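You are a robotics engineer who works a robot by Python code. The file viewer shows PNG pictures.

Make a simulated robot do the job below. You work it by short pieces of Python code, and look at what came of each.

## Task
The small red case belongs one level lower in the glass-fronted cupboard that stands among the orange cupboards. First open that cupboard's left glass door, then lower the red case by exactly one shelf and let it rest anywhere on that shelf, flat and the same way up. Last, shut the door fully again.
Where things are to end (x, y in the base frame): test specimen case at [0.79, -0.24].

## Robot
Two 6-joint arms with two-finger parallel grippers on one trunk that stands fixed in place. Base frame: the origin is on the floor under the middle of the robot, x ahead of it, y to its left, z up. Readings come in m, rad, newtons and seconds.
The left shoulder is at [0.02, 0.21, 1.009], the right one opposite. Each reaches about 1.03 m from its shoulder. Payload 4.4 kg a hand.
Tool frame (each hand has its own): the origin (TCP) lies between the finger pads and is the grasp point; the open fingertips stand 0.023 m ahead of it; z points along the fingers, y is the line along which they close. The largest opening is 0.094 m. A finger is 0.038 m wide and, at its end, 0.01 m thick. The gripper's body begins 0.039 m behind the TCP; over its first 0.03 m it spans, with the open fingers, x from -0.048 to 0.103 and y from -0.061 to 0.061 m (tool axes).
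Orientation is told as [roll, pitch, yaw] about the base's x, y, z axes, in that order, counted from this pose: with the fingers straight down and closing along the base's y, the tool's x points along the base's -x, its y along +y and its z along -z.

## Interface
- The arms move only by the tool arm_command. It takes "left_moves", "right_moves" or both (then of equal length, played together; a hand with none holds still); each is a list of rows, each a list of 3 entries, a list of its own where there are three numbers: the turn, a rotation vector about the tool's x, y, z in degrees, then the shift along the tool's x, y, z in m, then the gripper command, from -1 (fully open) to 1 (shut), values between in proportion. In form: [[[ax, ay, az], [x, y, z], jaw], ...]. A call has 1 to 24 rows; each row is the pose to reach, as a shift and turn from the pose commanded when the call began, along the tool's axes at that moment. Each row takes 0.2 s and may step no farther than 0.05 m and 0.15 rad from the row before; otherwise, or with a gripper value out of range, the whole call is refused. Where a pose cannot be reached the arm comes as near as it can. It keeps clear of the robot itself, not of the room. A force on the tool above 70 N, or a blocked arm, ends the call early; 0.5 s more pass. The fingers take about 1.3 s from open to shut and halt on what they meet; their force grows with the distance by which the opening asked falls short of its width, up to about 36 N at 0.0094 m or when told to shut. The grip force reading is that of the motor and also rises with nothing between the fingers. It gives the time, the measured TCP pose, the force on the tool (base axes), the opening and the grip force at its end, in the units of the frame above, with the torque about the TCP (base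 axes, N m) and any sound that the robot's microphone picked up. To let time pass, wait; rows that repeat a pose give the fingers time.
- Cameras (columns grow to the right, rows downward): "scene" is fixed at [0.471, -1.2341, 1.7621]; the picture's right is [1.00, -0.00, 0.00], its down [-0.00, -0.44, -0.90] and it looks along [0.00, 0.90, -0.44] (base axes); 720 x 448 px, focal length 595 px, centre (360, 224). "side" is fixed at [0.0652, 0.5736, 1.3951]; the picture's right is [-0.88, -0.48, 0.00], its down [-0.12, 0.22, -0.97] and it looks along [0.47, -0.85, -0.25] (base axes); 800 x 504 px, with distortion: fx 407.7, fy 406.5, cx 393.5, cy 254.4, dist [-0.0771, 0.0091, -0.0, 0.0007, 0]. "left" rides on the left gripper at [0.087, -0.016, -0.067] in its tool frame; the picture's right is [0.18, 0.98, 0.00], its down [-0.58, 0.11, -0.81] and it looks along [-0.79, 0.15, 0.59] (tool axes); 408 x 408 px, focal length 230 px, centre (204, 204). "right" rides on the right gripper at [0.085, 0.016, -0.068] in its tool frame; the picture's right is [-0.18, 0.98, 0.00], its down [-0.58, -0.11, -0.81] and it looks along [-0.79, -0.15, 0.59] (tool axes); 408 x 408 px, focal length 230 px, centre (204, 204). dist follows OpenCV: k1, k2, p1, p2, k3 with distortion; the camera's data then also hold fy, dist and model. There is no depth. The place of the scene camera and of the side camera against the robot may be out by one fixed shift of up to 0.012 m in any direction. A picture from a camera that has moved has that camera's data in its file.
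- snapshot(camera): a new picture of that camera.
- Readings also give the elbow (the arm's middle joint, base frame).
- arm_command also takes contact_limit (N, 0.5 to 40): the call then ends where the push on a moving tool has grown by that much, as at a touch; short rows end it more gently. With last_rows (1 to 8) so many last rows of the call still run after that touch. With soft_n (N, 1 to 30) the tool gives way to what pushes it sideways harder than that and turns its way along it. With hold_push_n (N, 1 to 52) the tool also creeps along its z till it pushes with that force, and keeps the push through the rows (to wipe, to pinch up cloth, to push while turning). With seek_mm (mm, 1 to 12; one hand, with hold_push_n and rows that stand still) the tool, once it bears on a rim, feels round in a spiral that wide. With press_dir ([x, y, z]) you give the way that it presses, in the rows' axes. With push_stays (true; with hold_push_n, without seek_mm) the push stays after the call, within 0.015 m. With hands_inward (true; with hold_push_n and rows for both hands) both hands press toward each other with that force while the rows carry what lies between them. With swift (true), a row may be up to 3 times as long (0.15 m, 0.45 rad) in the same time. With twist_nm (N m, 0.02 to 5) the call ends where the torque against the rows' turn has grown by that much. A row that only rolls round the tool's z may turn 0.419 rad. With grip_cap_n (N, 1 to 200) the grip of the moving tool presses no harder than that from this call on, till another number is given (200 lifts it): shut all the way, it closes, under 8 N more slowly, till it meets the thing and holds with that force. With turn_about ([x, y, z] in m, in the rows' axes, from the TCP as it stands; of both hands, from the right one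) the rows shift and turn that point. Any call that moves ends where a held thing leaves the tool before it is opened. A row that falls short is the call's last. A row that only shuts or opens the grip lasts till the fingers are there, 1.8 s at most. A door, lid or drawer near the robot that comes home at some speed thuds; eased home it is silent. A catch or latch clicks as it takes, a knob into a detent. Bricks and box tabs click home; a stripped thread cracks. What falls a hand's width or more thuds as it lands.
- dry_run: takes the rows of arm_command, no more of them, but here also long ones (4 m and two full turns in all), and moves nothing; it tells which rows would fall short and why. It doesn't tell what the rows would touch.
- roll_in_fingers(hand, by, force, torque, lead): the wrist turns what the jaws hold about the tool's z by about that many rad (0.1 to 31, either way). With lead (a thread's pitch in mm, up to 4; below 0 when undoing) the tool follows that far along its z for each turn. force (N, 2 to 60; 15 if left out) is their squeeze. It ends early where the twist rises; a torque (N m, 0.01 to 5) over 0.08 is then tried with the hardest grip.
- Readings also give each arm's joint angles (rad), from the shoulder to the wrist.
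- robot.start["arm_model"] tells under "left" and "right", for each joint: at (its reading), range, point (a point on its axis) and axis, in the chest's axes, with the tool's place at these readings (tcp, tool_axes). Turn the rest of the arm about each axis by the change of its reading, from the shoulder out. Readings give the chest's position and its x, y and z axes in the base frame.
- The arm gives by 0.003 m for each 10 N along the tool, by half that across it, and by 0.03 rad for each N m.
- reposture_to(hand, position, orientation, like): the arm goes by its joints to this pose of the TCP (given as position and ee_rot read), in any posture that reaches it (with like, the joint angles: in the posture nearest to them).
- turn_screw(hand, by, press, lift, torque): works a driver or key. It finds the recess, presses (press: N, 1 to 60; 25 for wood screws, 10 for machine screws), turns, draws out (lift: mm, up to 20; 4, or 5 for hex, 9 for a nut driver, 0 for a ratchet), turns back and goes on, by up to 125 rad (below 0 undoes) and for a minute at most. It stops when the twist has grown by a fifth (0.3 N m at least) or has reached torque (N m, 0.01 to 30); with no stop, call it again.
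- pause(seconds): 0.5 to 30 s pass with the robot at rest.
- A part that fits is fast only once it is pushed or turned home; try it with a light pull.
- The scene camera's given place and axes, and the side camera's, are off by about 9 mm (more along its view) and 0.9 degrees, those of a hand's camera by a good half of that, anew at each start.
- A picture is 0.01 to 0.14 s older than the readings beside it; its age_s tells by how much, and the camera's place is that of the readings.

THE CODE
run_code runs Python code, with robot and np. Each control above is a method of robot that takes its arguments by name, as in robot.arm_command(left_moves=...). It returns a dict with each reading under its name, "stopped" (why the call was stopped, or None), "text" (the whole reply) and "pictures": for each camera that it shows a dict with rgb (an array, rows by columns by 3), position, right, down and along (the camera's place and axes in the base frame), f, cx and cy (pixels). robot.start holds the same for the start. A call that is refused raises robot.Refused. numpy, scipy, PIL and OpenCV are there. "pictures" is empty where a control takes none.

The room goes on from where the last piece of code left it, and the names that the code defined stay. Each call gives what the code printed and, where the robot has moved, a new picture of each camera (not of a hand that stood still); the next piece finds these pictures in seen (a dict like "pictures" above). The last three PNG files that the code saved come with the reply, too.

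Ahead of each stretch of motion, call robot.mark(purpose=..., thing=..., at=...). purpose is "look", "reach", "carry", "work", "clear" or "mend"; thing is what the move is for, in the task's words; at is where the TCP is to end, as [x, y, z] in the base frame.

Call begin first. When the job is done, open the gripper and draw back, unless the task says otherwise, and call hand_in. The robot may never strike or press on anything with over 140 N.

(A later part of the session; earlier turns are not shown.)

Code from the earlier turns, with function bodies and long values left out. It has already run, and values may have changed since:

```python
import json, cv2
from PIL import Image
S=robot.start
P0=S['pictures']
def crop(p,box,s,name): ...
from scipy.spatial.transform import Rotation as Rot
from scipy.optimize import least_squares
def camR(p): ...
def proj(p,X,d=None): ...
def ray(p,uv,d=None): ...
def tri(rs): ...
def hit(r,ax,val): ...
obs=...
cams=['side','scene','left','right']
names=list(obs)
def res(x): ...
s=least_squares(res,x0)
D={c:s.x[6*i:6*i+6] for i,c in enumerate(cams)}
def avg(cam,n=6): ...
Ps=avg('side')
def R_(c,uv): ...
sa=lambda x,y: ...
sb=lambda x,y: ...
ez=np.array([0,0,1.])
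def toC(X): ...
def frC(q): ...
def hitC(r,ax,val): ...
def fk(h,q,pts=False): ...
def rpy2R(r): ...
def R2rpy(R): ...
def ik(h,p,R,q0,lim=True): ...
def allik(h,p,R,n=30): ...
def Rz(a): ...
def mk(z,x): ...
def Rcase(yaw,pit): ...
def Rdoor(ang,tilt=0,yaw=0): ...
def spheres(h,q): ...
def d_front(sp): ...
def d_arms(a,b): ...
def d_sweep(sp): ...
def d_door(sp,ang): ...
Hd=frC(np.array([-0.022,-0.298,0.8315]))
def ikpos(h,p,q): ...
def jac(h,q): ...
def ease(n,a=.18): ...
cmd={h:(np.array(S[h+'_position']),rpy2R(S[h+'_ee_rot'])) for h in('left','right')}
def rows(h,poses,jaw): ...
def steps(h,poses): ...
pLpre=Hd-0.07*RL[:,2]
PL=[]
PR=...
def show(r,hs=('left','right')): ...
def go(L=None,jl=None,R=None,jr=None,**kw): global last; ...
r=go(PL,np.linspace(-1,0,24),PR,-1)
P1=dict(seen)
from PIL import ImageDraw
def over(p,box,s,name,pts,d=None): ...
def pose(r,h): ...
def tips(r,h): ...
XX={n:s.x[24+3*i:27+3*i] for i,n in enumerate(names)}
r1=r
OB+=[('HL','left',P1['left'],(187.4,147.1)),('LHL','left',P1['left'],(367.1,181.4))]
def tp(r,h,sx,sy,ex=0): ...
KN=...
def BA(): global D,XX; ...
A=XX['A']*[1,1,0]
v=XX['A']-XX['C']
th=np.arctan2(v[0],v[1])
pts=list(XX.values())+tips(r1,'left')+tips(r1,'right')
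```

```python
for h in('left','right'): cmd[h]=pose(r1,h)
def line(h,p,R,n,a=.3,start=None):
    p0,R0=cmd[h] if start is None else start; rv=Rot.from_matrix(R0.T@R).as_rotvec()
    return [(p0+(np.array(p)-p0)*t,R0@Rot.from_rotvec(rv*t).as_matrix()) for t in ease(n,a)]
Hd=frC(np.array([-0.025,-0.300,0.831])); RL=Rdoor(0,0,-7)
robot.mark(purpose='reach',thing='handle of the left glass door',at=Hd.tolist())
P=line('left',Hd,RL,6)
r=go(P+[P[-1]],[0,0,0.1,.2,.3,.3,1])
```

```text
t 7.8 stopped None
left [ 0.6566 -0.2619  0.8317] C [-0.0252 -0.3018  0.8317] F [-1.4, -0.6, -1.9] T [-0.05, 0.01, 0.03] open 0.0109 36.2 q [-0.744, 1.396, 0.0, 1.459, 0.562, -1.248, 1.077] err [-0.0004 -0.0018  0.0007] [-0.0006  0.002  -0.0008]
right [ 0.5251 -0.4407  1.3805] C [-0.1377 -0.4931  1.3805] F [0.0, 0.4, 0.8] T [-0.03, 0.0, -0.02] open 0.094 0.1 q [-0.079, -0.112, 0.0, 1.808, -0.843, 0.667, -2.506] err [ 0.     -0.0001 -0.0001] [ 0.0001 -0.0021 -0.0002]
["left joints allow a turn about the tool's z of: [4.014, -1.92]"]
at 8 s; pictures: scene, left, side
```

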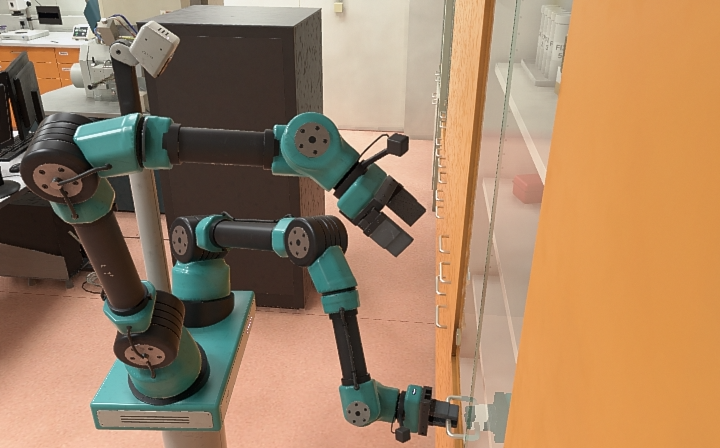

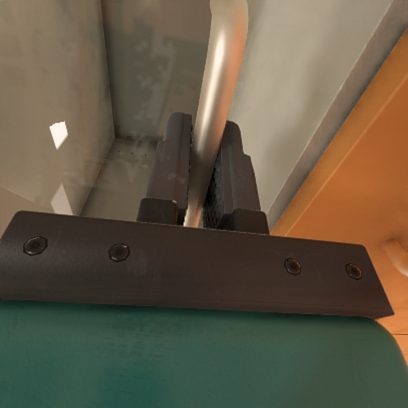

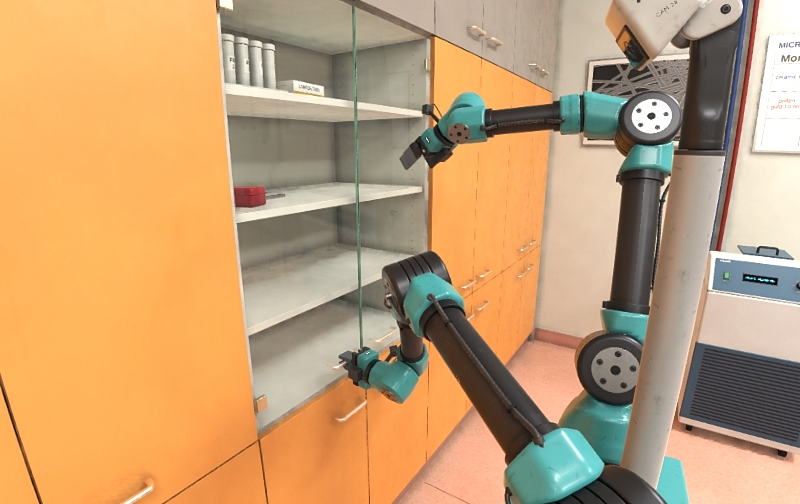

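```python
rG=r; PG=dict(seen)
hp=[frC(np.array([a,b,z])) for a in(0.006,) for b in(0,-.01,-.02,-.03,-.04) for z in(.834,1.66)]
over(Ps,(245,380,285,445),14,'a.png',hp,D['side'])
over(Ps,(210,0,250,30),20,'b.png',hp,D['side'])
over(P0['left'],(180,85,220,135),18,'c.png',hp,D['left'])
```

```text
at 8 s; pictures: a.png, b.png, c.png
```

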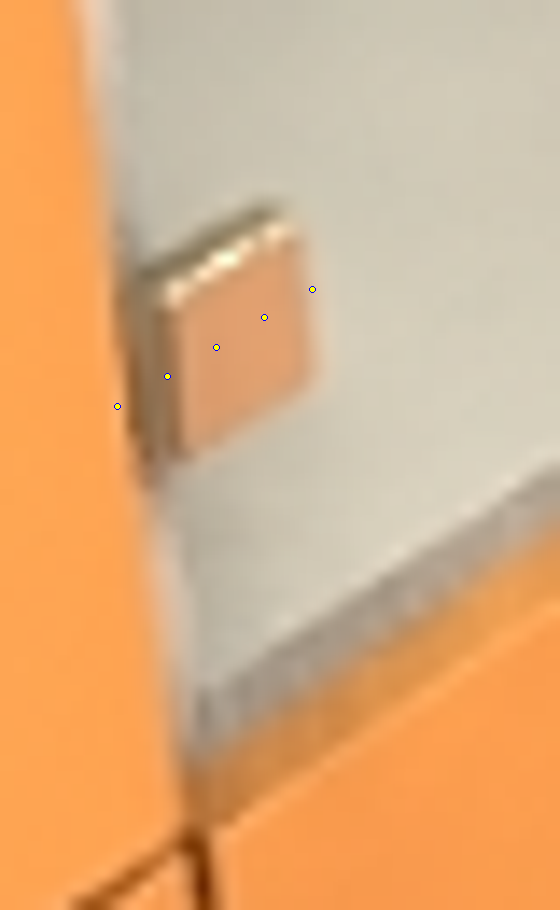

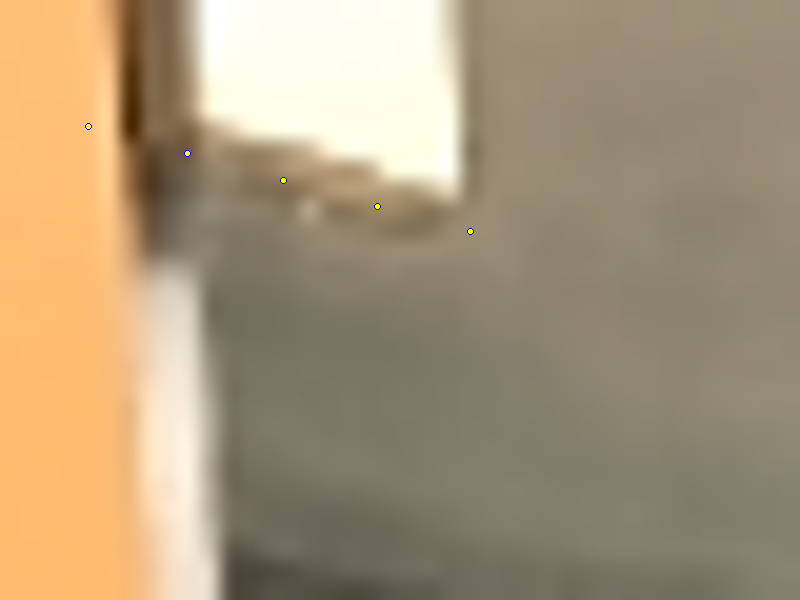

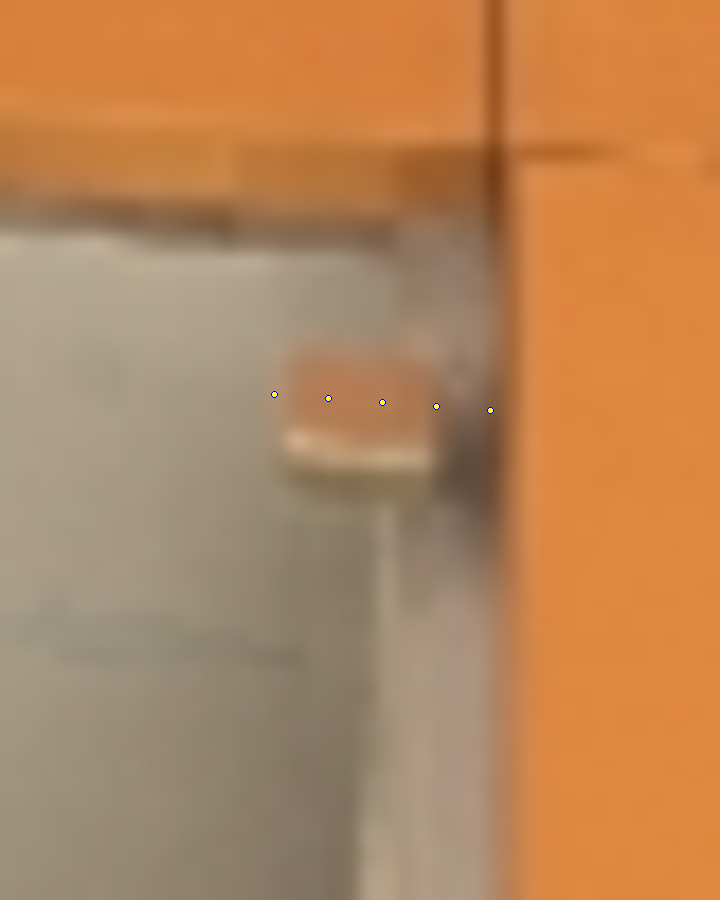

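```python
Hg=frC(np.array([0.011,-0.012,0.831]))
cmdG=cmd['left']
def arc(H,degs,start=None):
    p0,R0=cmd['left'] if start is None else start
    return [(H+Rz(-np.radians(a))@(p0-H),Rz(-np.radians(a))@R0) for a in degs]
full=arc(Hg,np.linspace(0,84,22)[1:])
print(robot.dry_run(left_moves=rows('left',full,1))['text'])
robot.mark(purpose='work',thing='left glass door (pull it open)',at=full[-1][0].tolist())
r=go(arc(Hg,[0.5,1.5,3,5,8,12,16,20,24,27.5,30]),1)
def doorinfo(r):
    p=np.array(r['left_position']);e=p-Hg;e[2]=0;rad=np.linalg.norm(e);e/=rad;t=np.cross(e,ez);F=np.array(r['left_ft_force'])
    e0=np.array(rG['left_position'])-Hg
    print('radius',rad,np.linalg.norm(e0[:2]),'ang',np.degrees(np.arctan2(e0[1],e0[0])-np.arctan2(e[1],e[0]))%360,'Frad',F@e,'Ftan(open+)',F@t)
doorinfo(r)
```

```text
every row is in reach
t 10.4 stopped None
left [ 0.5227 -0.1926  0.8321] C [-0.1655 -0.2466  0.8321] F [-6.7, -7.3, -5.8] T [-0.05, -0.11, -0.24] open 0.0109 36.3 q [-0.66, 1.246, 0.0, 2.115, -0.073, -1.55, 1.297] err [-0.0017 -0.003   0.0011] [ 0.0006 -0.0008 -0.0172]
right [ 0.5251 -0.4409  1.3804] C [-0.1376 -0.4933  1.3804] F [0.4, 0.2, -0.4] T [-0.02, -0.02, -0.01] open 0.094 0.0 q [-0.079, -0.112, 0.0, 1.808, -0.843, 0.667, -2.506] err [ 0.     -0.0003 -0.0002] [ 0.0001 -0.0021 -0.0002]
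["left joints allow a turn about the tool's z of: [4.189, -1.571]"]
radius 0.2935925794726693 0.2920401485338044 ang 29.835944276085208 Frad 9.908440894380826 Ftan(open+) -0.05290597850653419
at 10 s; pictures: scene, left, side
```

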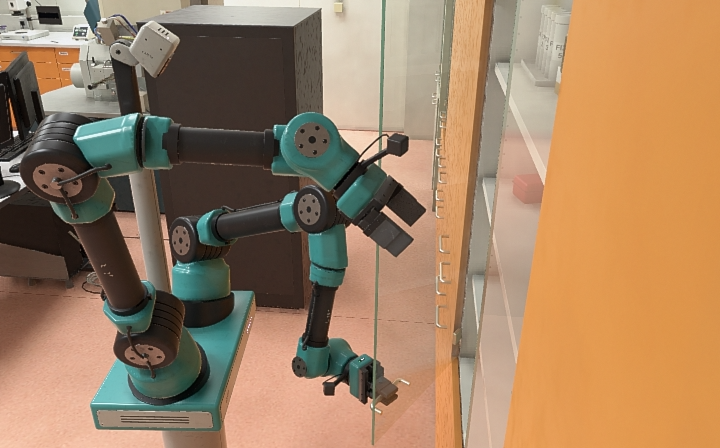

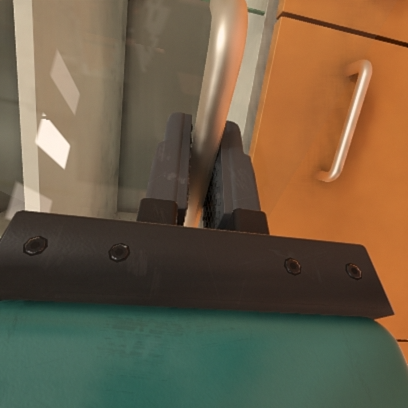

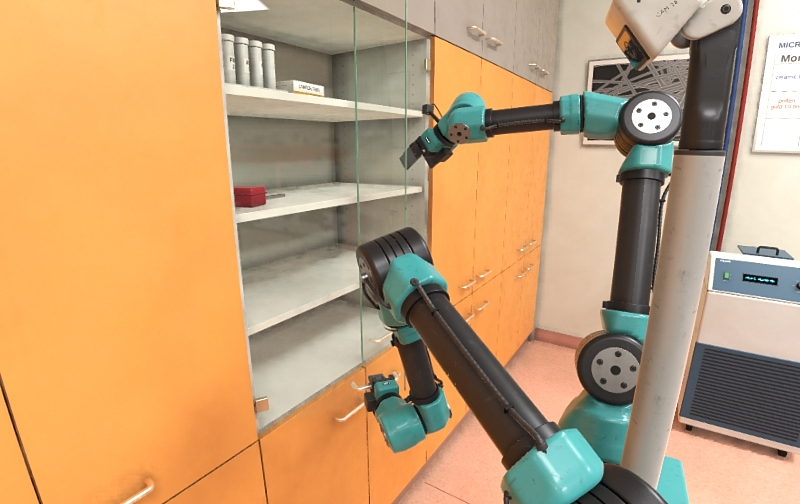

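```python
r30=r
cs={}
for nm,a,b in [('FLb',(365,525),(510,400)),('FRb',(575,470),(660,528)),('FLt',(360,255),(535,180)),('FRt',(562,230),(685,295))]:
    X,e=tri([R_('side',sa(*a)),R_('scene',sb(*b))]); cs[nm]=X;print(nm,X,toC(X),e)
for nm,uv in [('up',(495.2,63.2)),('case',sb(160,220)),('low',(472.4,275.2))]: print(nm,hitC(R_('scene',uv),1,-0.018))
for nm,uv in [('case',(422,186.25)),('low',(420.5,256.5))]: print(nm,hitC(R_('side',uv),1,-0.782))
q=np.array(r['right_joint angles'])
for p,yw in [([0.6,-0.3,1.39],0),([0.70,-0.135,1.39],11.6),([0.825,-0.105,1.306],11.6),([0.65,-0.16,1.33],8),([0.62,-0.22,1.2],-6),([0.62,-0.23,1.09],-6),([0.775,-0.24,1.052],-6)]:
    q,e=ik('right',np.array(p),Rcase(yw,36),q);sp=spheres('right',q);print(q,round(e,4),[round(d_door(sp[sp[:,4]<5],a),3) for a in(70,75,80,85)])
Hg=frC(np.array([0.009,-0.008,0.8305]))
stG=(cmdG[0]-[0,0,.0005],cmdG[1])
r=go(arc(Hg,[32,35.5,39.5,43.5,47.5,51.5,55.5,58.5,60],stG),1);doorinfo(r)
```

```text
FLb [ 0.7889 -0.0806  1.274 ] [ 0.0878 -0.1078  1.274 ] [0.001, 0.001]
FRb [ 0.8005 -0.1391  1.2755] [ 0.1053 -0.1649  1.2755] [0.0009, 0.0009]
FLt [ 0.7879 -0.0837  1.3173] [ 0.0871 -0.1111  1.3173] [0.0018, 0.0018]
FRt [ 0.7994 -0.139   1.3173] [ 0.1042 -0.1649  1.3173] [0.0006, 0.0006]
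up [ 0.0356 -0.018   1.5241]
case [ 0.0345 -0.018   1.2694]
low [ 0.0311 -0.018   1.0162]
case [ 0.0307 -0.782   1.2743]
low [ 0.0333 -0.782   1.0168]
[-0.2956  0.0426  0.      1.714  -0.8069  0.6352 -2.5472] 0.0 [np.float64(0.131), np.float64(0.16), np.float64(0.188), np.float64(0.213)]
[-0.4636  0.3447  0.      1.4184 -0.7076  0.659  -2.6453] 0.0 [np.float64(0.023), np.float64(0.042), np.float64(0.06), np.float64(0.077)]
[-0.3851  0.6481  0.      1.1372 -0.6603  0.5931 -2.7231] 0.0 [np.float64(0.022), np.float64(0.03), np.float64(0.036), np.float64(0.043)]
[-0.4149  0.2104  0.      1.7803 -1.0129  0.5051 -2.2887] 0.0 [np.float64(0.04), np.float64(0.064), np.float64(0.087), np.float64(0.11)]
[-0.1839  0.1838  0.      2.1454 -1.8666  0.4585 -1.3639] 0.0 [np.float64(0.106), np.float64(0.131), np.float64(0.154), np.float64(0.176)]
[-0.0072  0.3033  0.      2.2371 -2.4771  0.4836 -0.8333] 0.0 [np.float64(0.116), np.float64(0.141), np.float64(0.164), np.float64(0.186)]
[ 0.022   0.6023  0.      1.8176 -2.3558  0.3813 -0.992 ] 0.0 [np.float64(0.156), np.float64(0.175), np.float64(0.186), np.float64(0.194)]
t 12.4 stopped None
left [ 0.4394 -0.0618  0.8323] C [-0.2618 -0.125   0.8323] F [-5.3, -3.3, -3.0] T [-0.02, 0.02, -0.76] open 0.0109 36.2 q [-0.194, 1.093, 0.0, 2.473, -1.0, -1.445, 1.098] err [-0.001  -0.0004  0.0018] [ 0.0043  0.0023 -0.0276]
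right [ 0.5251 -0.4407  1.3805] C [-0.1377 -0.4931  1.3805] F [0.2, -0.2, 0.7] T [0.02, -0.02, -0.05] open 0.094 0.1 q [-0.079, -0.113, 0.0, 1.808, -0.843, 0.667, -2.506] err [ 0.     -0.0001 -0.0001] [ 0.0001 -0.0021 -0.0002]
["left joints allow a turn about the tool's z of: [4.014, -1.92]"]
radius 0.29502027354156274 0.29577168336663723 ang 59.983561800217295 Frad 6.046513943118154 Ftan(open+) -1.5555285711544296
at 12 s; pictures: scene, left, side
```

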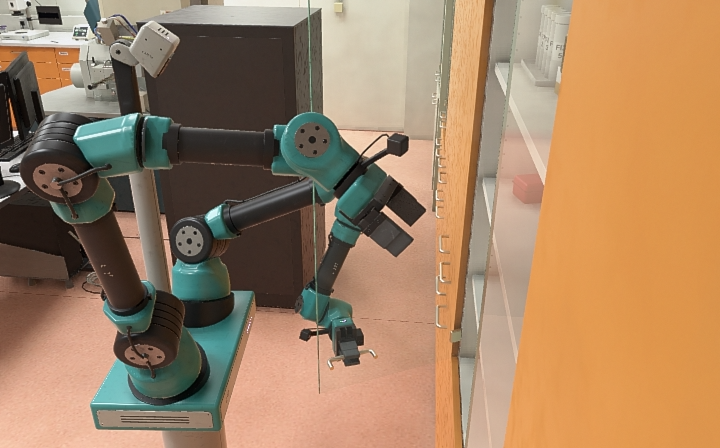

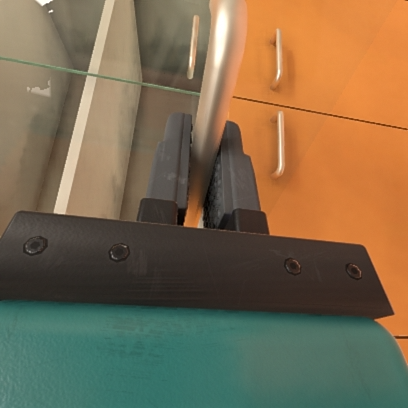

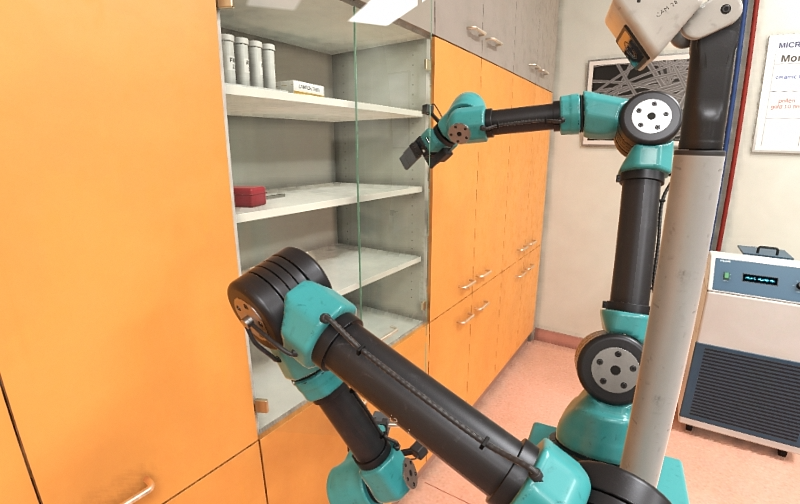

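```python
r60=r
Hg=frC(np.array([0.004,-0.016,0.8305]))
for a in(31,61.7):print(arc(Hg,[a],stG)[0][0])
P=arc(Hg,[63,66,70,74,78,81.5,84,85],stG)
robot.mark(purpose='work',thing='left glass door (pull it open)',at=P[-1][0].tolist())
r=go(P,1);doorinfo(r)
```

```text
[ 0.5213 -0.1903  0.8305]
[ 0.4414 -0.0621  0.8305]
t 14.4 stopped None
left [0.4311 0.0546 0.8319] C [-0.282  -0.0101  0.8319] F [-12.0, -1.5, -7.6] T [0.02, -0.04, -0.69] open 0.011 35.8 q [0.225, 0.984, 0.0, 2.354, -1.894, -1.154, 1.431] err [-0.0004  0.0018  0.0014] [ 0.0008 -0.0001 -0.0252]
right [ 0.5249 -0.4407  1.3806] C [-0.1379 -0.4932  1.3806] F [0.2, 0.2, -0.3] T [0.01, -0.02, 0.0] open 0.094 0.1 q [-0.079, -0.112, 0.0, 1.808, -0.843, 0.667, -2.506] err [-0.0002 -0.0001  0.    ] [ 0.0001 -0.0021 -0.0002]
["left joints allow a turn about the tool's z of: [4.363, -1.571]"]
radius 0.2860769813965194 0.2872754472408521 ang 85.34307741254031 Frad 11.724005974494665 Ftan(open+) -2.9660889922612563
at 14 s; pictures: scene, left, side
```

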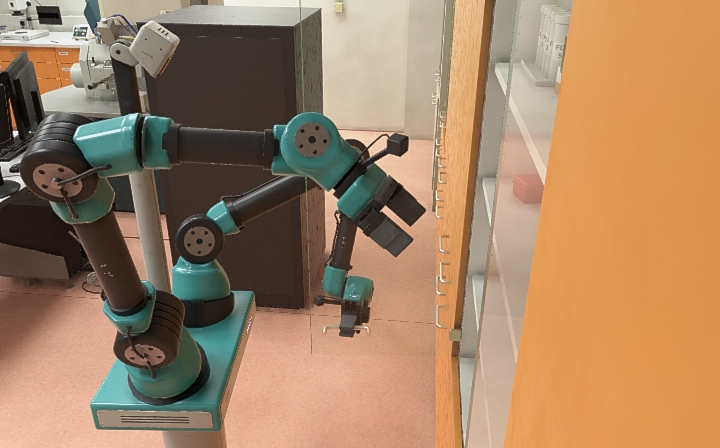

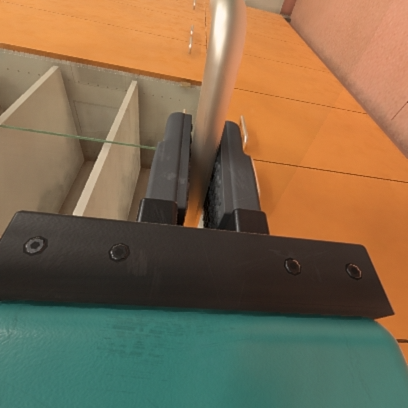

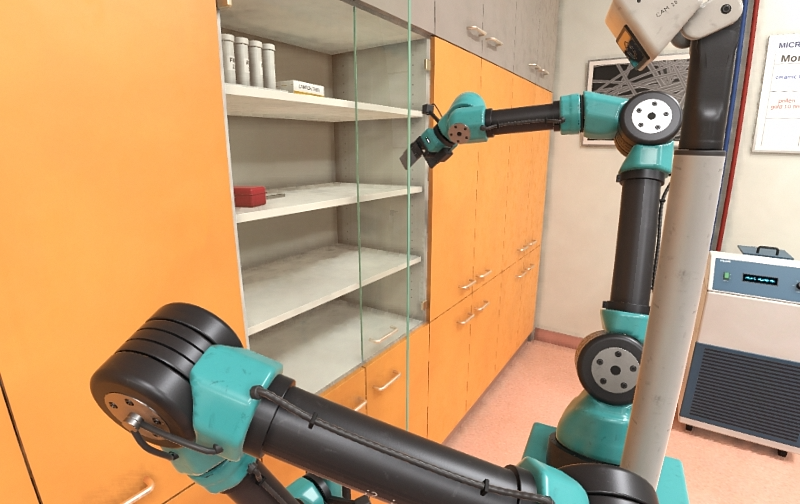

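```python
r85=r; P85=dict(seen)
print('cam top',tri([ray(P1['scene'],(397,133),D['scene']),ray(P1['side'],(427,104),D['side'])]))
ZS,ZL,ZU=1.272,1.0165,1.526
boxes={'shelfU':([.031,-.8,ZU-.02],[.45,0,ZU]),'shelf':([.031,-.8,ZS-.02],[.45,0,ZS]),'shelfL':([.031,-.8,ZL-.02],[.45,0,ZL]),'wallL':([0,-.02,0],[.45,.8,2]),'doorR':([.008,-.8,.75],[.02,-.398,1.8])}
def clear(h,q):
    sp=spheres(h,q);c=toC(sp[:,:3]);o={}
    for k,(lo,hi) in boxes.items():
        d=np.linalg.norm(np.maximum(0,np.maximum(np.array(lo)-c,c-np.array(hi))),axis=1)-sp[:,3];o[k]=(round(float(d.min()),3),int(sp[d.argmin(),4]))
    o['door']=round(float(d_door(sp,86)),3);return o
def bez(ctrl,Rs,n,a=.25):
    from math import comb
    ctrl=np.array(ctrl);m=len(ctrl)-1;u=np.linspace(0,1,400)
    B=sum(comb(m,i)*(u**i*(1-u)**(m-i))[:,None]*ctrl[i] for i in range(m+1))
    sL=np.r_[0,np.cumsum(np.linalg.norm(np.diff(B,axis=0),axis=1))];sL/=sL[-1]
    rv=Rot.from_matrix(Rs[0].T@Rs[1]).as_rotvec()
    return [(np.array([np.interp(t,sL,B[:,k]) for k in range(3)]),Rs[0]@Rot.from_rotvec(rv*t).as_matrix()) for t in ease(n,a)]
def check(P,every=2):
    q=np.array(last['right_joint angles'])
    for i,(p,R) in enumerate(P):
        q,e=ik('right',p,R,q)
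        if i%every==0 or i==len(P)-1: print(p,q[4:],round(e,4),clear('right',q))
    print(steps('right',P),robot.dry_run(right_moves=rows('right',P,-1))['text'])
cmd['right']=pose(r85,'right')
pPre=np.array([0.745,-0.120,1.328]);RPre=Rcase(11.5,36)
P=bez([cmd['right'][0],[0.58,-0.155,1.33],pPre],[cmd['right'][1],RPre],14)
check(P)
```

```text
cam top (array([ 0.5182, -0.4535,  1.5191]), [0.0004, 0.0004])
[ 0.5269 -0.4304  1.3788] [-0.8541  0.6693 -2.49  ] 0.0 {'shelfU': (0.15, 6), 'shelf': (0.169, 7), 'shelfL': (0.367, 7), 'wallL': (0.422, 7), 'doorR': (0.107, 7), 'door': 0.31}
[ 0.5385 -0.3802  1.3699] [-0.9216  0.6562 -2.3956] 0.0 {'shelfU': (0.144, 6), 'shelf': (0.161, 7), 'shelfL': (0.357, 7), 'wallL': (0.37, 7), 'doorR': (0.106, 7), 'door': 0.272}
[ 0.5599 -0.3119  1.3581] [-0.9992  0.6343 -2.2852] 0.0 {'shelfU': (0.13, 6), 'shelf': (0.146, 7), 'shelfL': (0.342, 7), 'wallL': (0.297, 7), 'doorR': (0.095, 7), 'door': 0.221}
[ 0.5896 -0.2467  1.347 ] [-1.0518  0.6039 -2.2129] 0.0 {'shelfU': (0.11, 6), 'shelf': (0.118, 7), 'shelfL': (0.322, 7), 'wallL': (0.225, 7), 'doorR': (0.084, 7), 'door': 0.173}
[ 0.6308 -0.1879  1.3373] [-1.0603  0.5662 -2.2068] 0.0 {'shelfU': (0.08, 6), 'shelf': (0.082, 7), 'shelfL': (0.301, 7), 'wallL': (0.155, 7), 'doorR': (0.119, 7), 'door': 0.128}
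[ 0.6864 -0.1423  1.3305] [-0.9796  0.5331 -2.3188] 0.0 {'shelfU': (0.042, 6), 'shelf': (0.035, 7), 'shelfL': (0.286, 7), 'wallL': (0.097, 7), 'doorR': (0.156, 5), 'door': 0.088}
[ 0.7347 -0.1225  1.3282] [-0.8334  0.5321 -2.5062] 0.0 {'shelfU': (0.029, 6), 'shelf': (0.027, 7), 'shelfL': (0.283, 7), 'wallL': (0.072, 7), 'doorR': (0.163, 5), 'door': 0.067}
[ 0.745 -0.12   1.328] [-0.7944  0.5367 -2.5553] 0.0 {'shelfU': (0.029, 6), 'shelf': (0.027, 7), 'shelfL': (0.283, 7), 'wallL': (0.068, 7), 'doorR': (0.163, 5), 'door': 0.064}
(np.float64(0.03628197024645983), 0.04041009429997481) every row is in reach
at 14 s; pictures: scene, side
```

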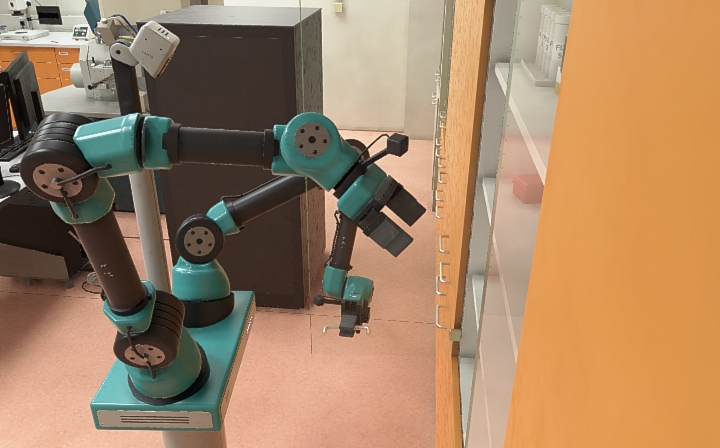

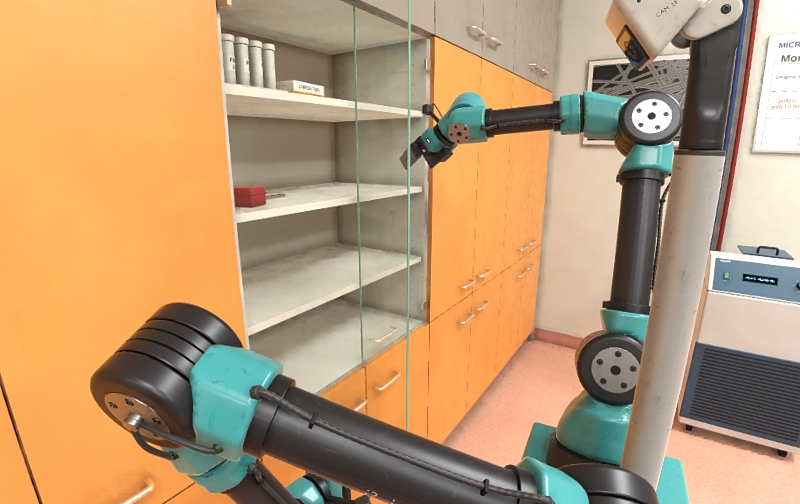

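```python
robot.mark(purpose='reach',thing='small red case',at=pPre.tolist())
r=go(R=P,jr=-1)
```

```text
t 17.6 stopped None
left [0.4311 0.0548 0.8319] C [-0.282  -0.0099  0.8319] F [-11.6, -0.2, -6.2] T [0.06, -0.04, -0.6] open 0.0109 35.8 q [0.225, 0.983, 0.0, 2.356, -1.892, -1.154, 1.429] err [-0.0004  0.002   0.0014] [ 0.0008 -0.0001 -0.0212]
right [ 0.7456 -0.1179  1.3257] C [ 0.0485 -0.1494  1.3257] F [0.4, 0.0, -0.4] T [-0.01, 0.03, -0.02] open 0.094 0.0 q [-0.414, 0.442, 0.0, 1.449, -0.785, 0.532, -2.56] err [ 0.0006  0.0021 -0.0023] [0.0043 0.0054 0.0031]
["right joints allow a turn about the tool's z of: [5.585, -0.349]"]
at 18 s; pictures: scene, right, side
```

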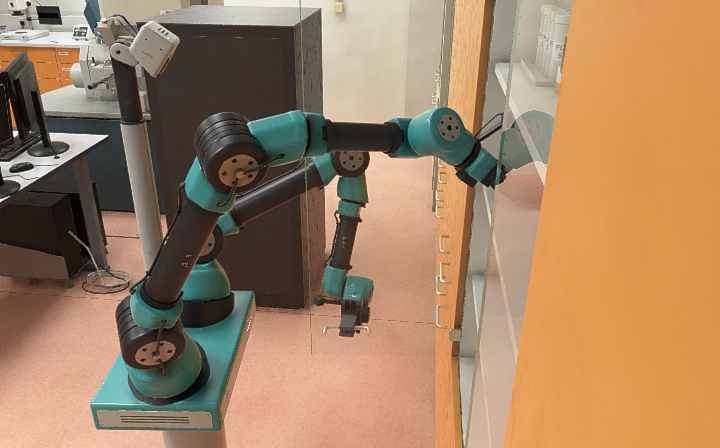

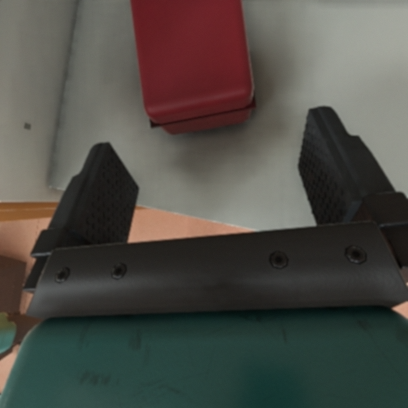

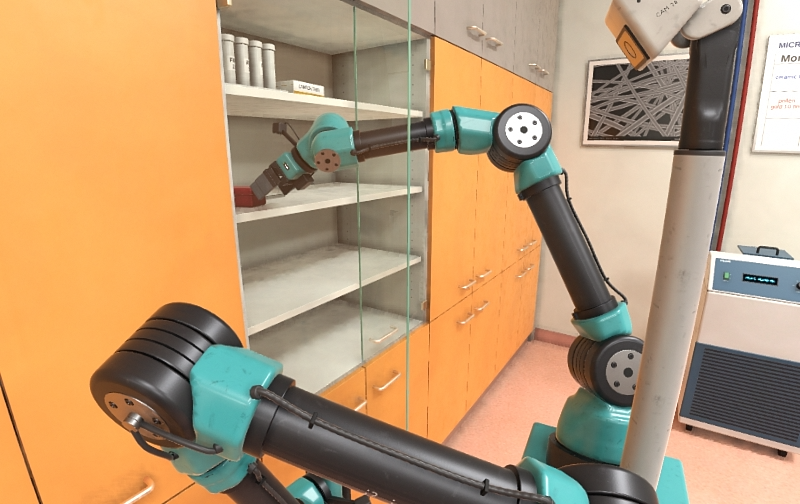

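```python
rP=r; Pr=avg('right',4); P2=dict(seen)
g=dict(Pr); g['rgb']=255*(Pr['rgb']/255)**.65
crop(g,(100,0,300,160),6,'a.png')
def ortho(p,d,z,xr,yr,res,name):
    xs=np.arange(xr[1],xr[0],-res);ys=np.arange(yr[1],yr[0],-res)
    X,Y=np.meshgrid(xs,ys,indexing='ij');uv=proj(p,np.c_[X.ravel(),Y.ravel(),np.full(X.size,z)],d).reshape(*X.shape,2).astype(np.float32)-.5
    im=cv2.remap(np.asarray(p['rgb']).astype(np.uint8),uv[...,0],uv[...,1],cv2.INTER_CUBIC);Image.fromarray(im).save(name)
ortho(g,D['right'],1.315,(.72,.90),(-.20,-.02),.0002,'b.png')
crop(avg('side',3),(220,100,380,230),7,'c.png')
```

```text
at 18 s; pictures: a.png, b.png, c.png
```

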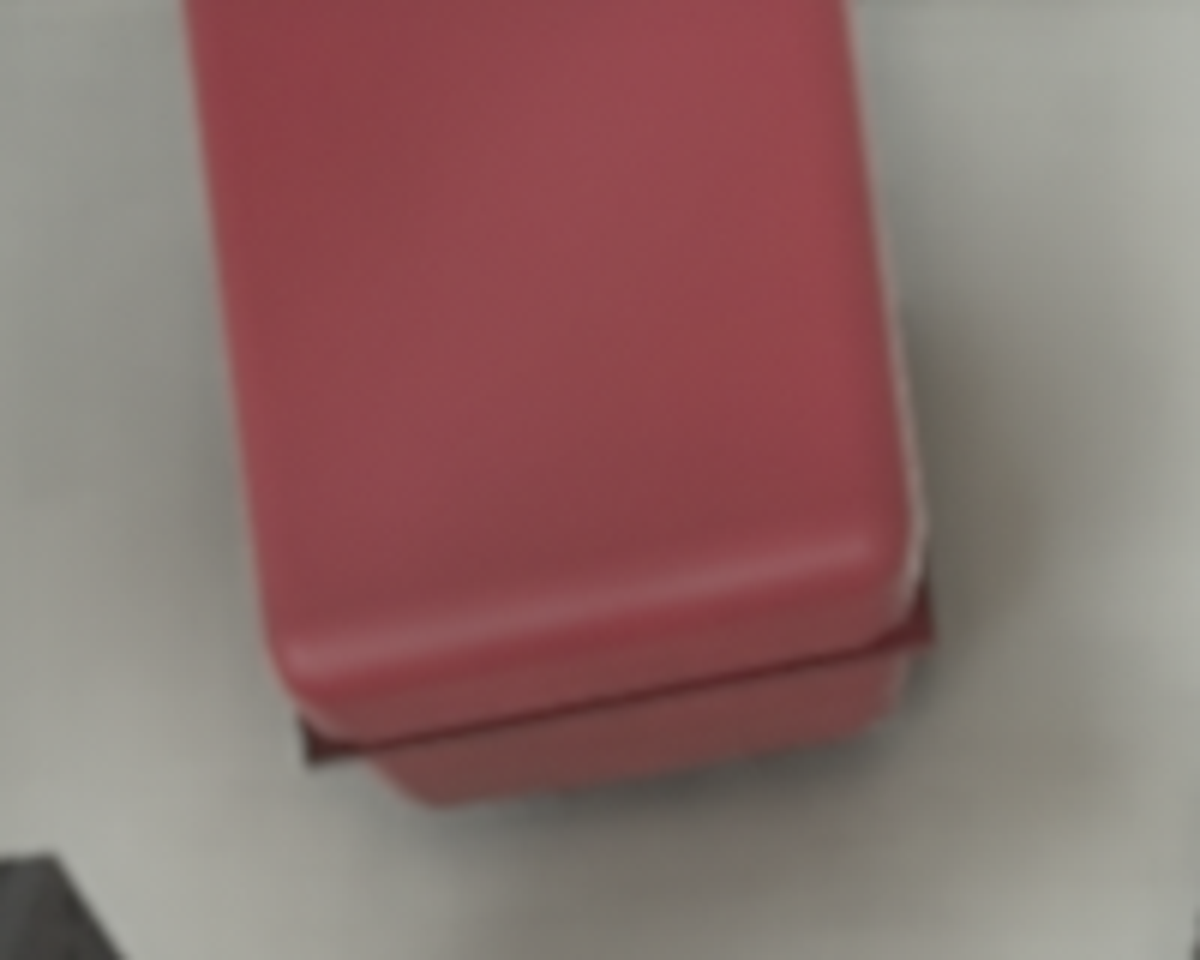

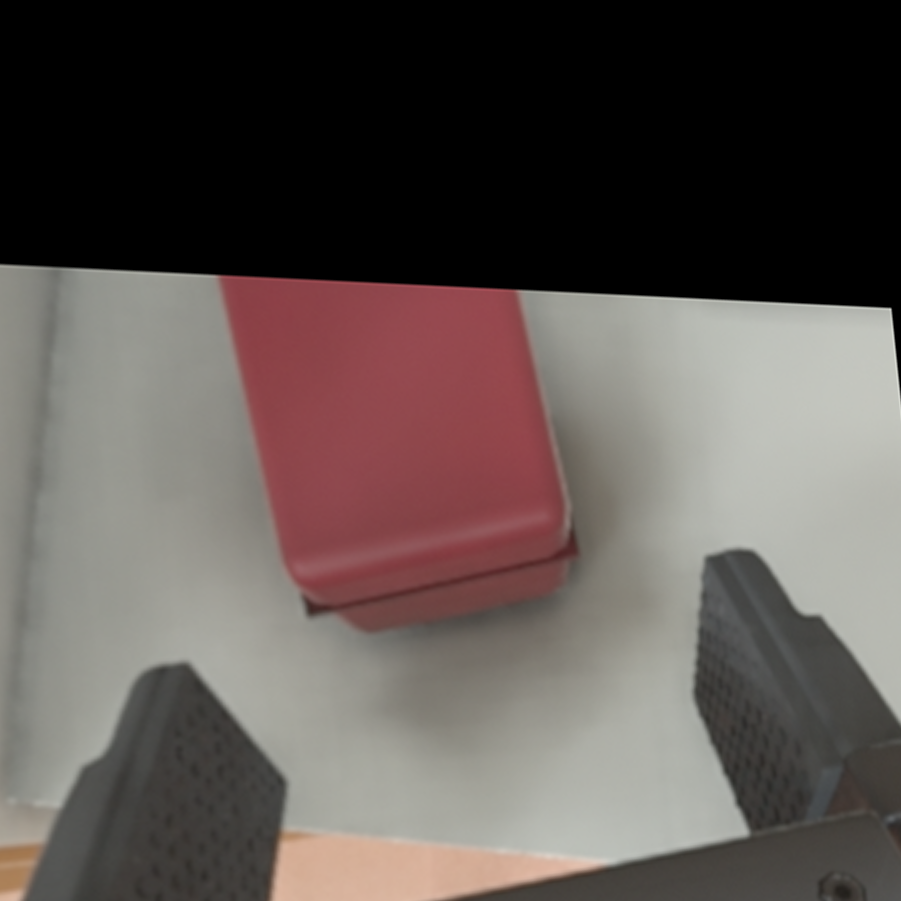

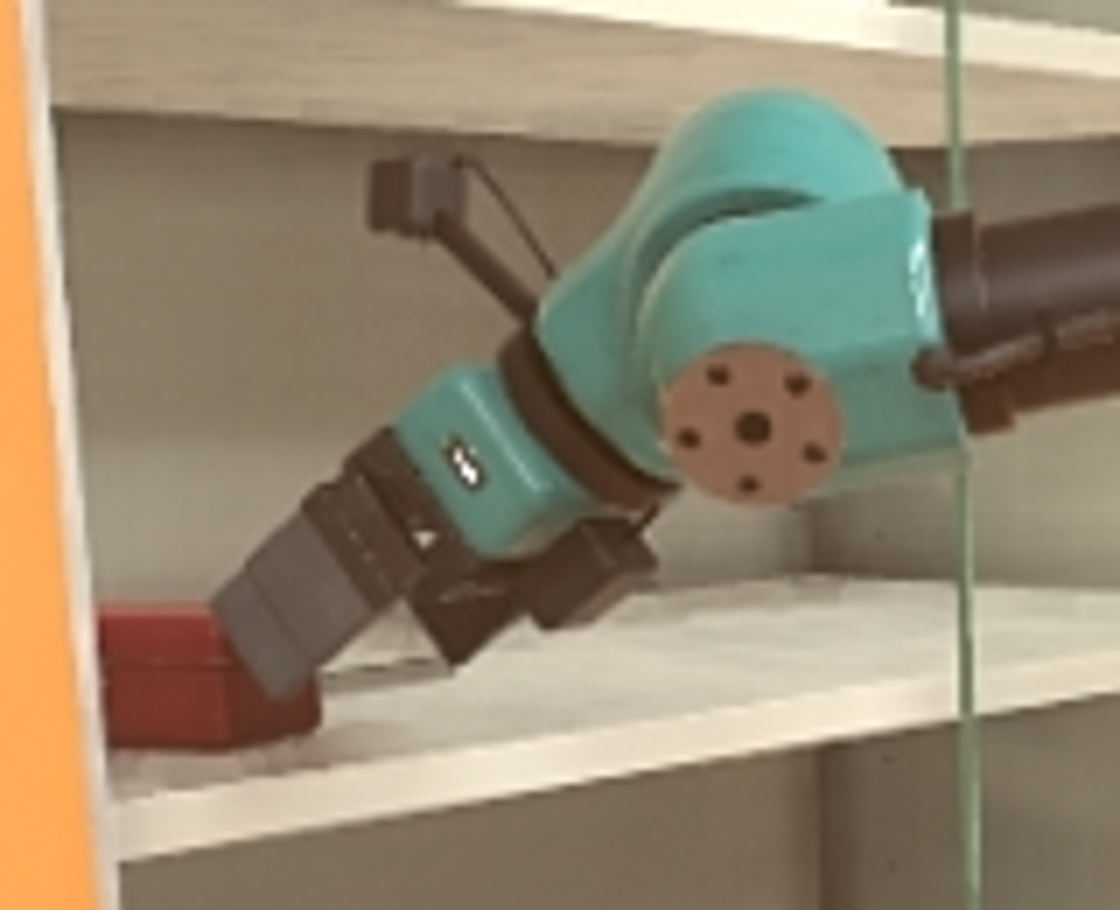

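```python
a1=ray(Pr,(150.8,128.3),D['right']);a2=ray(Pr,(256.3,106.7),D['right'])
print(tri([a1,R_('side',sa(365,355)),R_('scene',sb(508,258))]),tri([a2,R_('side',sa(585,315)),R_('scene',sb(675,382))]))
print('shelf corner',tri([ray(Pr,(48,187),D['right']),R_('scene',sb(160,220))]))
c1,c2=hit(a1,2,1.301),hit(a2,2,1.301);print(c1,c2,np.linalg.norm(c1-c2),np.degrees(np.arctan2(c2[0]-c1[0],c1[1]-c2[1])))
fc=(c1+c2)/2; yw=13.2; dirc=np.array([np.cos(np.radians(yw)),np.sin(np.radians(yw)),0])
pG=fc+0.028*dirc; pG[2]=1.309; RG=Rcase(yw,36);print(pG)
cmd['right']=pose(rP,'right')
P=bez([cmd['right'][0],pG-0.04*dirc+[0,0,.009],pG],[cmd['right'][1],RG],7,.35);check(P)
over(P2['side'],(220,150,330,230),9,'a.png',tips(rP,'right')+[c1,c2,np.r_[c1[:2],ZS],np.r_[c2[:2],ZS]],D['side'])
```

```text
(array([ 0.783 , -0.0773,  1.3013]), [0.0033, 0.0021, 0.0038]) (array([ 0.7968, -0.1383,  1.3019]), [0.0029, 0.0019, 0.0029])
shelf corner (array([0.7426, 0.0208, 1.2687]), [0.0042, 0.0042])
[ 0.7805 -0.0751  1.301 ] [ 0.795  -0.1362  1.301 ] 0.06280606930967422 13.320739016830716
[ 0.815  -0.0993  1.309 ]
[ 0.7502 -0.1165  1.3245] [-0.775   0.5381 -2.572 ] 0.0 {'shelfU': (0.033, 6), 'shelf': (0.023, 7), 'shelfL': (0.279, 7), 'wallL': (0.064, 7), 'doorR': (0.165, 5), 'door': 0.061}
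[ 0.7735 -0.1098  1.3188] [-0.7322  0.5475 -2.6284] 0.0 {'shelfU': (0.038, 6), 'shelf': (0.018, 7), 'shelfL': (0.273, 7), 'wallL': (0.055, 7), 'doorR': (0.17, 3), 'door': 0.053}
[ 0.8001 -0.1029  1.3125] [-0.6755  0.5668 -2.7018] 0.0 {'shelfU': (0.045, 6), 'shelf': (0.012, 7), 'shelfL': (0.267, 7), 'wallL': (0.045, 7), 'doorR': (0.172, 3), 'door': 0.044}
[ 0.815  -0.0993  1.309 ] [-0.6409  0.5825 -2.7465] 0.0 {'shelfU': (0.048, 6), 'shelf': (0.008, 7), 'shelfL': (0.264, 7), 'wallL': (0.04, 7), 'doorR': (0.174, 3), 'door': 0.039}
(np.float64(0.01410005765150825), 0.005239256392235349) every row is in reach
at 18 s; pictures: scene, side, a.png
```

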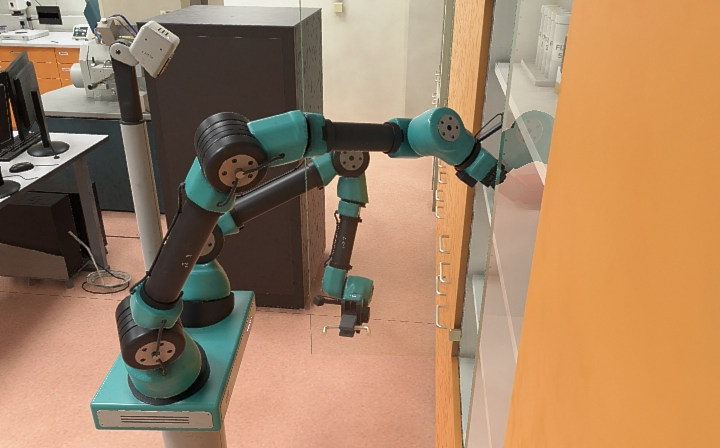

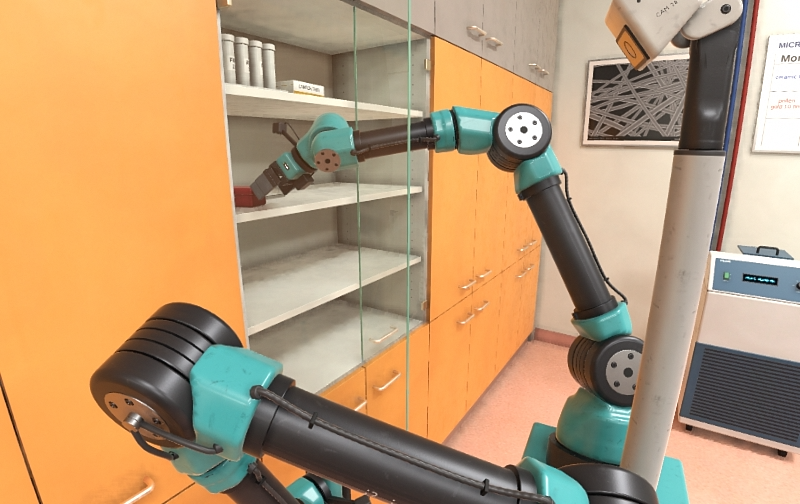

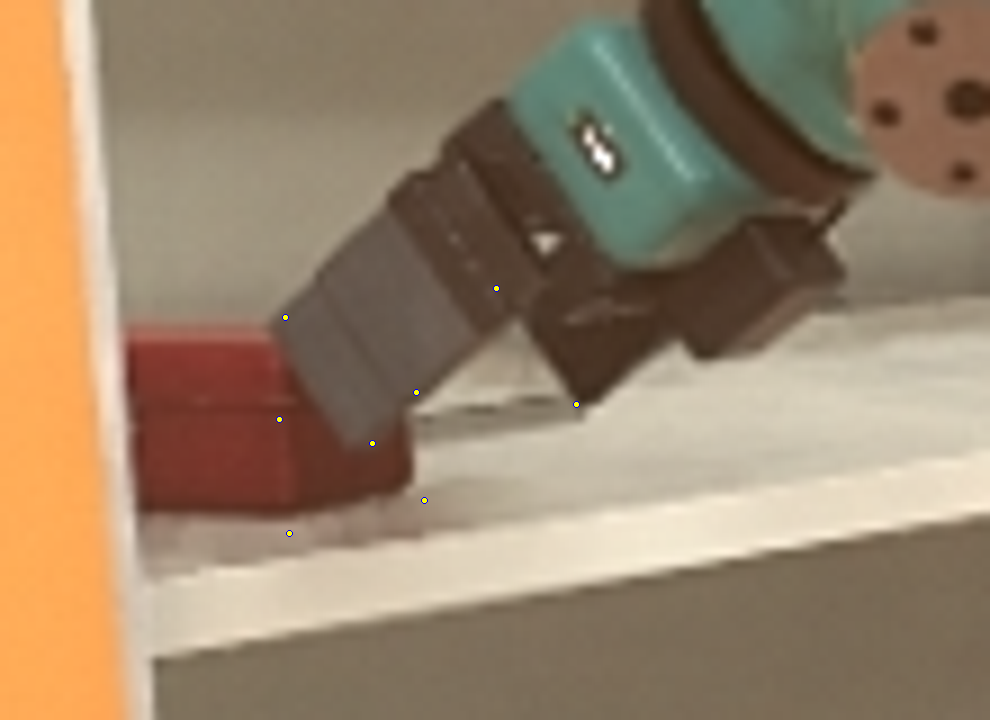

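```python
pG=np.array([0.8155,-0.100,1.312])
P=bez([cmd['right'][0],pG-0.04*dirc+[0,0,.007],pG],[cmd['right'][1],RG],7,.35)
robot.mark(purpose='reach',thing='small red case',at=pG.tolist())
r=go(R=P,jr=-1); rQ=r
Pq=avg('right',4); g=dict(Pq); g['rgb']=255*(Pq['rgb']/255)**.65
crop(g,(60,0,350,290),3.5,'a.png'); ortho(g,D['right'],1.315,(.76,.94),(-.20,-.02),.0002,'b.png')
crop(avg('side',3),(220,130,330,230),9,'c.png')
```

```text
t 19.4 stopped None
left [0.4311 0.0548 0.8319] C [-0.282  -0.0099  0.8319] F [-12.9, -0.4, -6.1] T [0.01, -0.02, -0.54] open 0.0109 35.6 q [0.225, 0.983, 0.0, 2.356, -1.89, -1.154, 1.428] err [-0.0004  0.002   0.0014] [ 0.0008 -0.0001 -0.0212]
right [ 0.8155 -0.1009  1.3127] C [ 0.1163 -0.1253  1.3127] F [-0.4, 0.2, -1.1] T [-0.03, 0.0, 0.04] open 0.094 0.1 q [-0.394, 0.628, 0.0, 1.154, -0.63, 0.595, -2.763] err [ 0.     -0.0009  0.0007] [-0.003  -0.0002  0.0032]
["right joints allow a turn about the tool's z of: [5.76, -0.175]"]
at 19 s; pictures: scene, right, side, a.png, b.png, c.png
```

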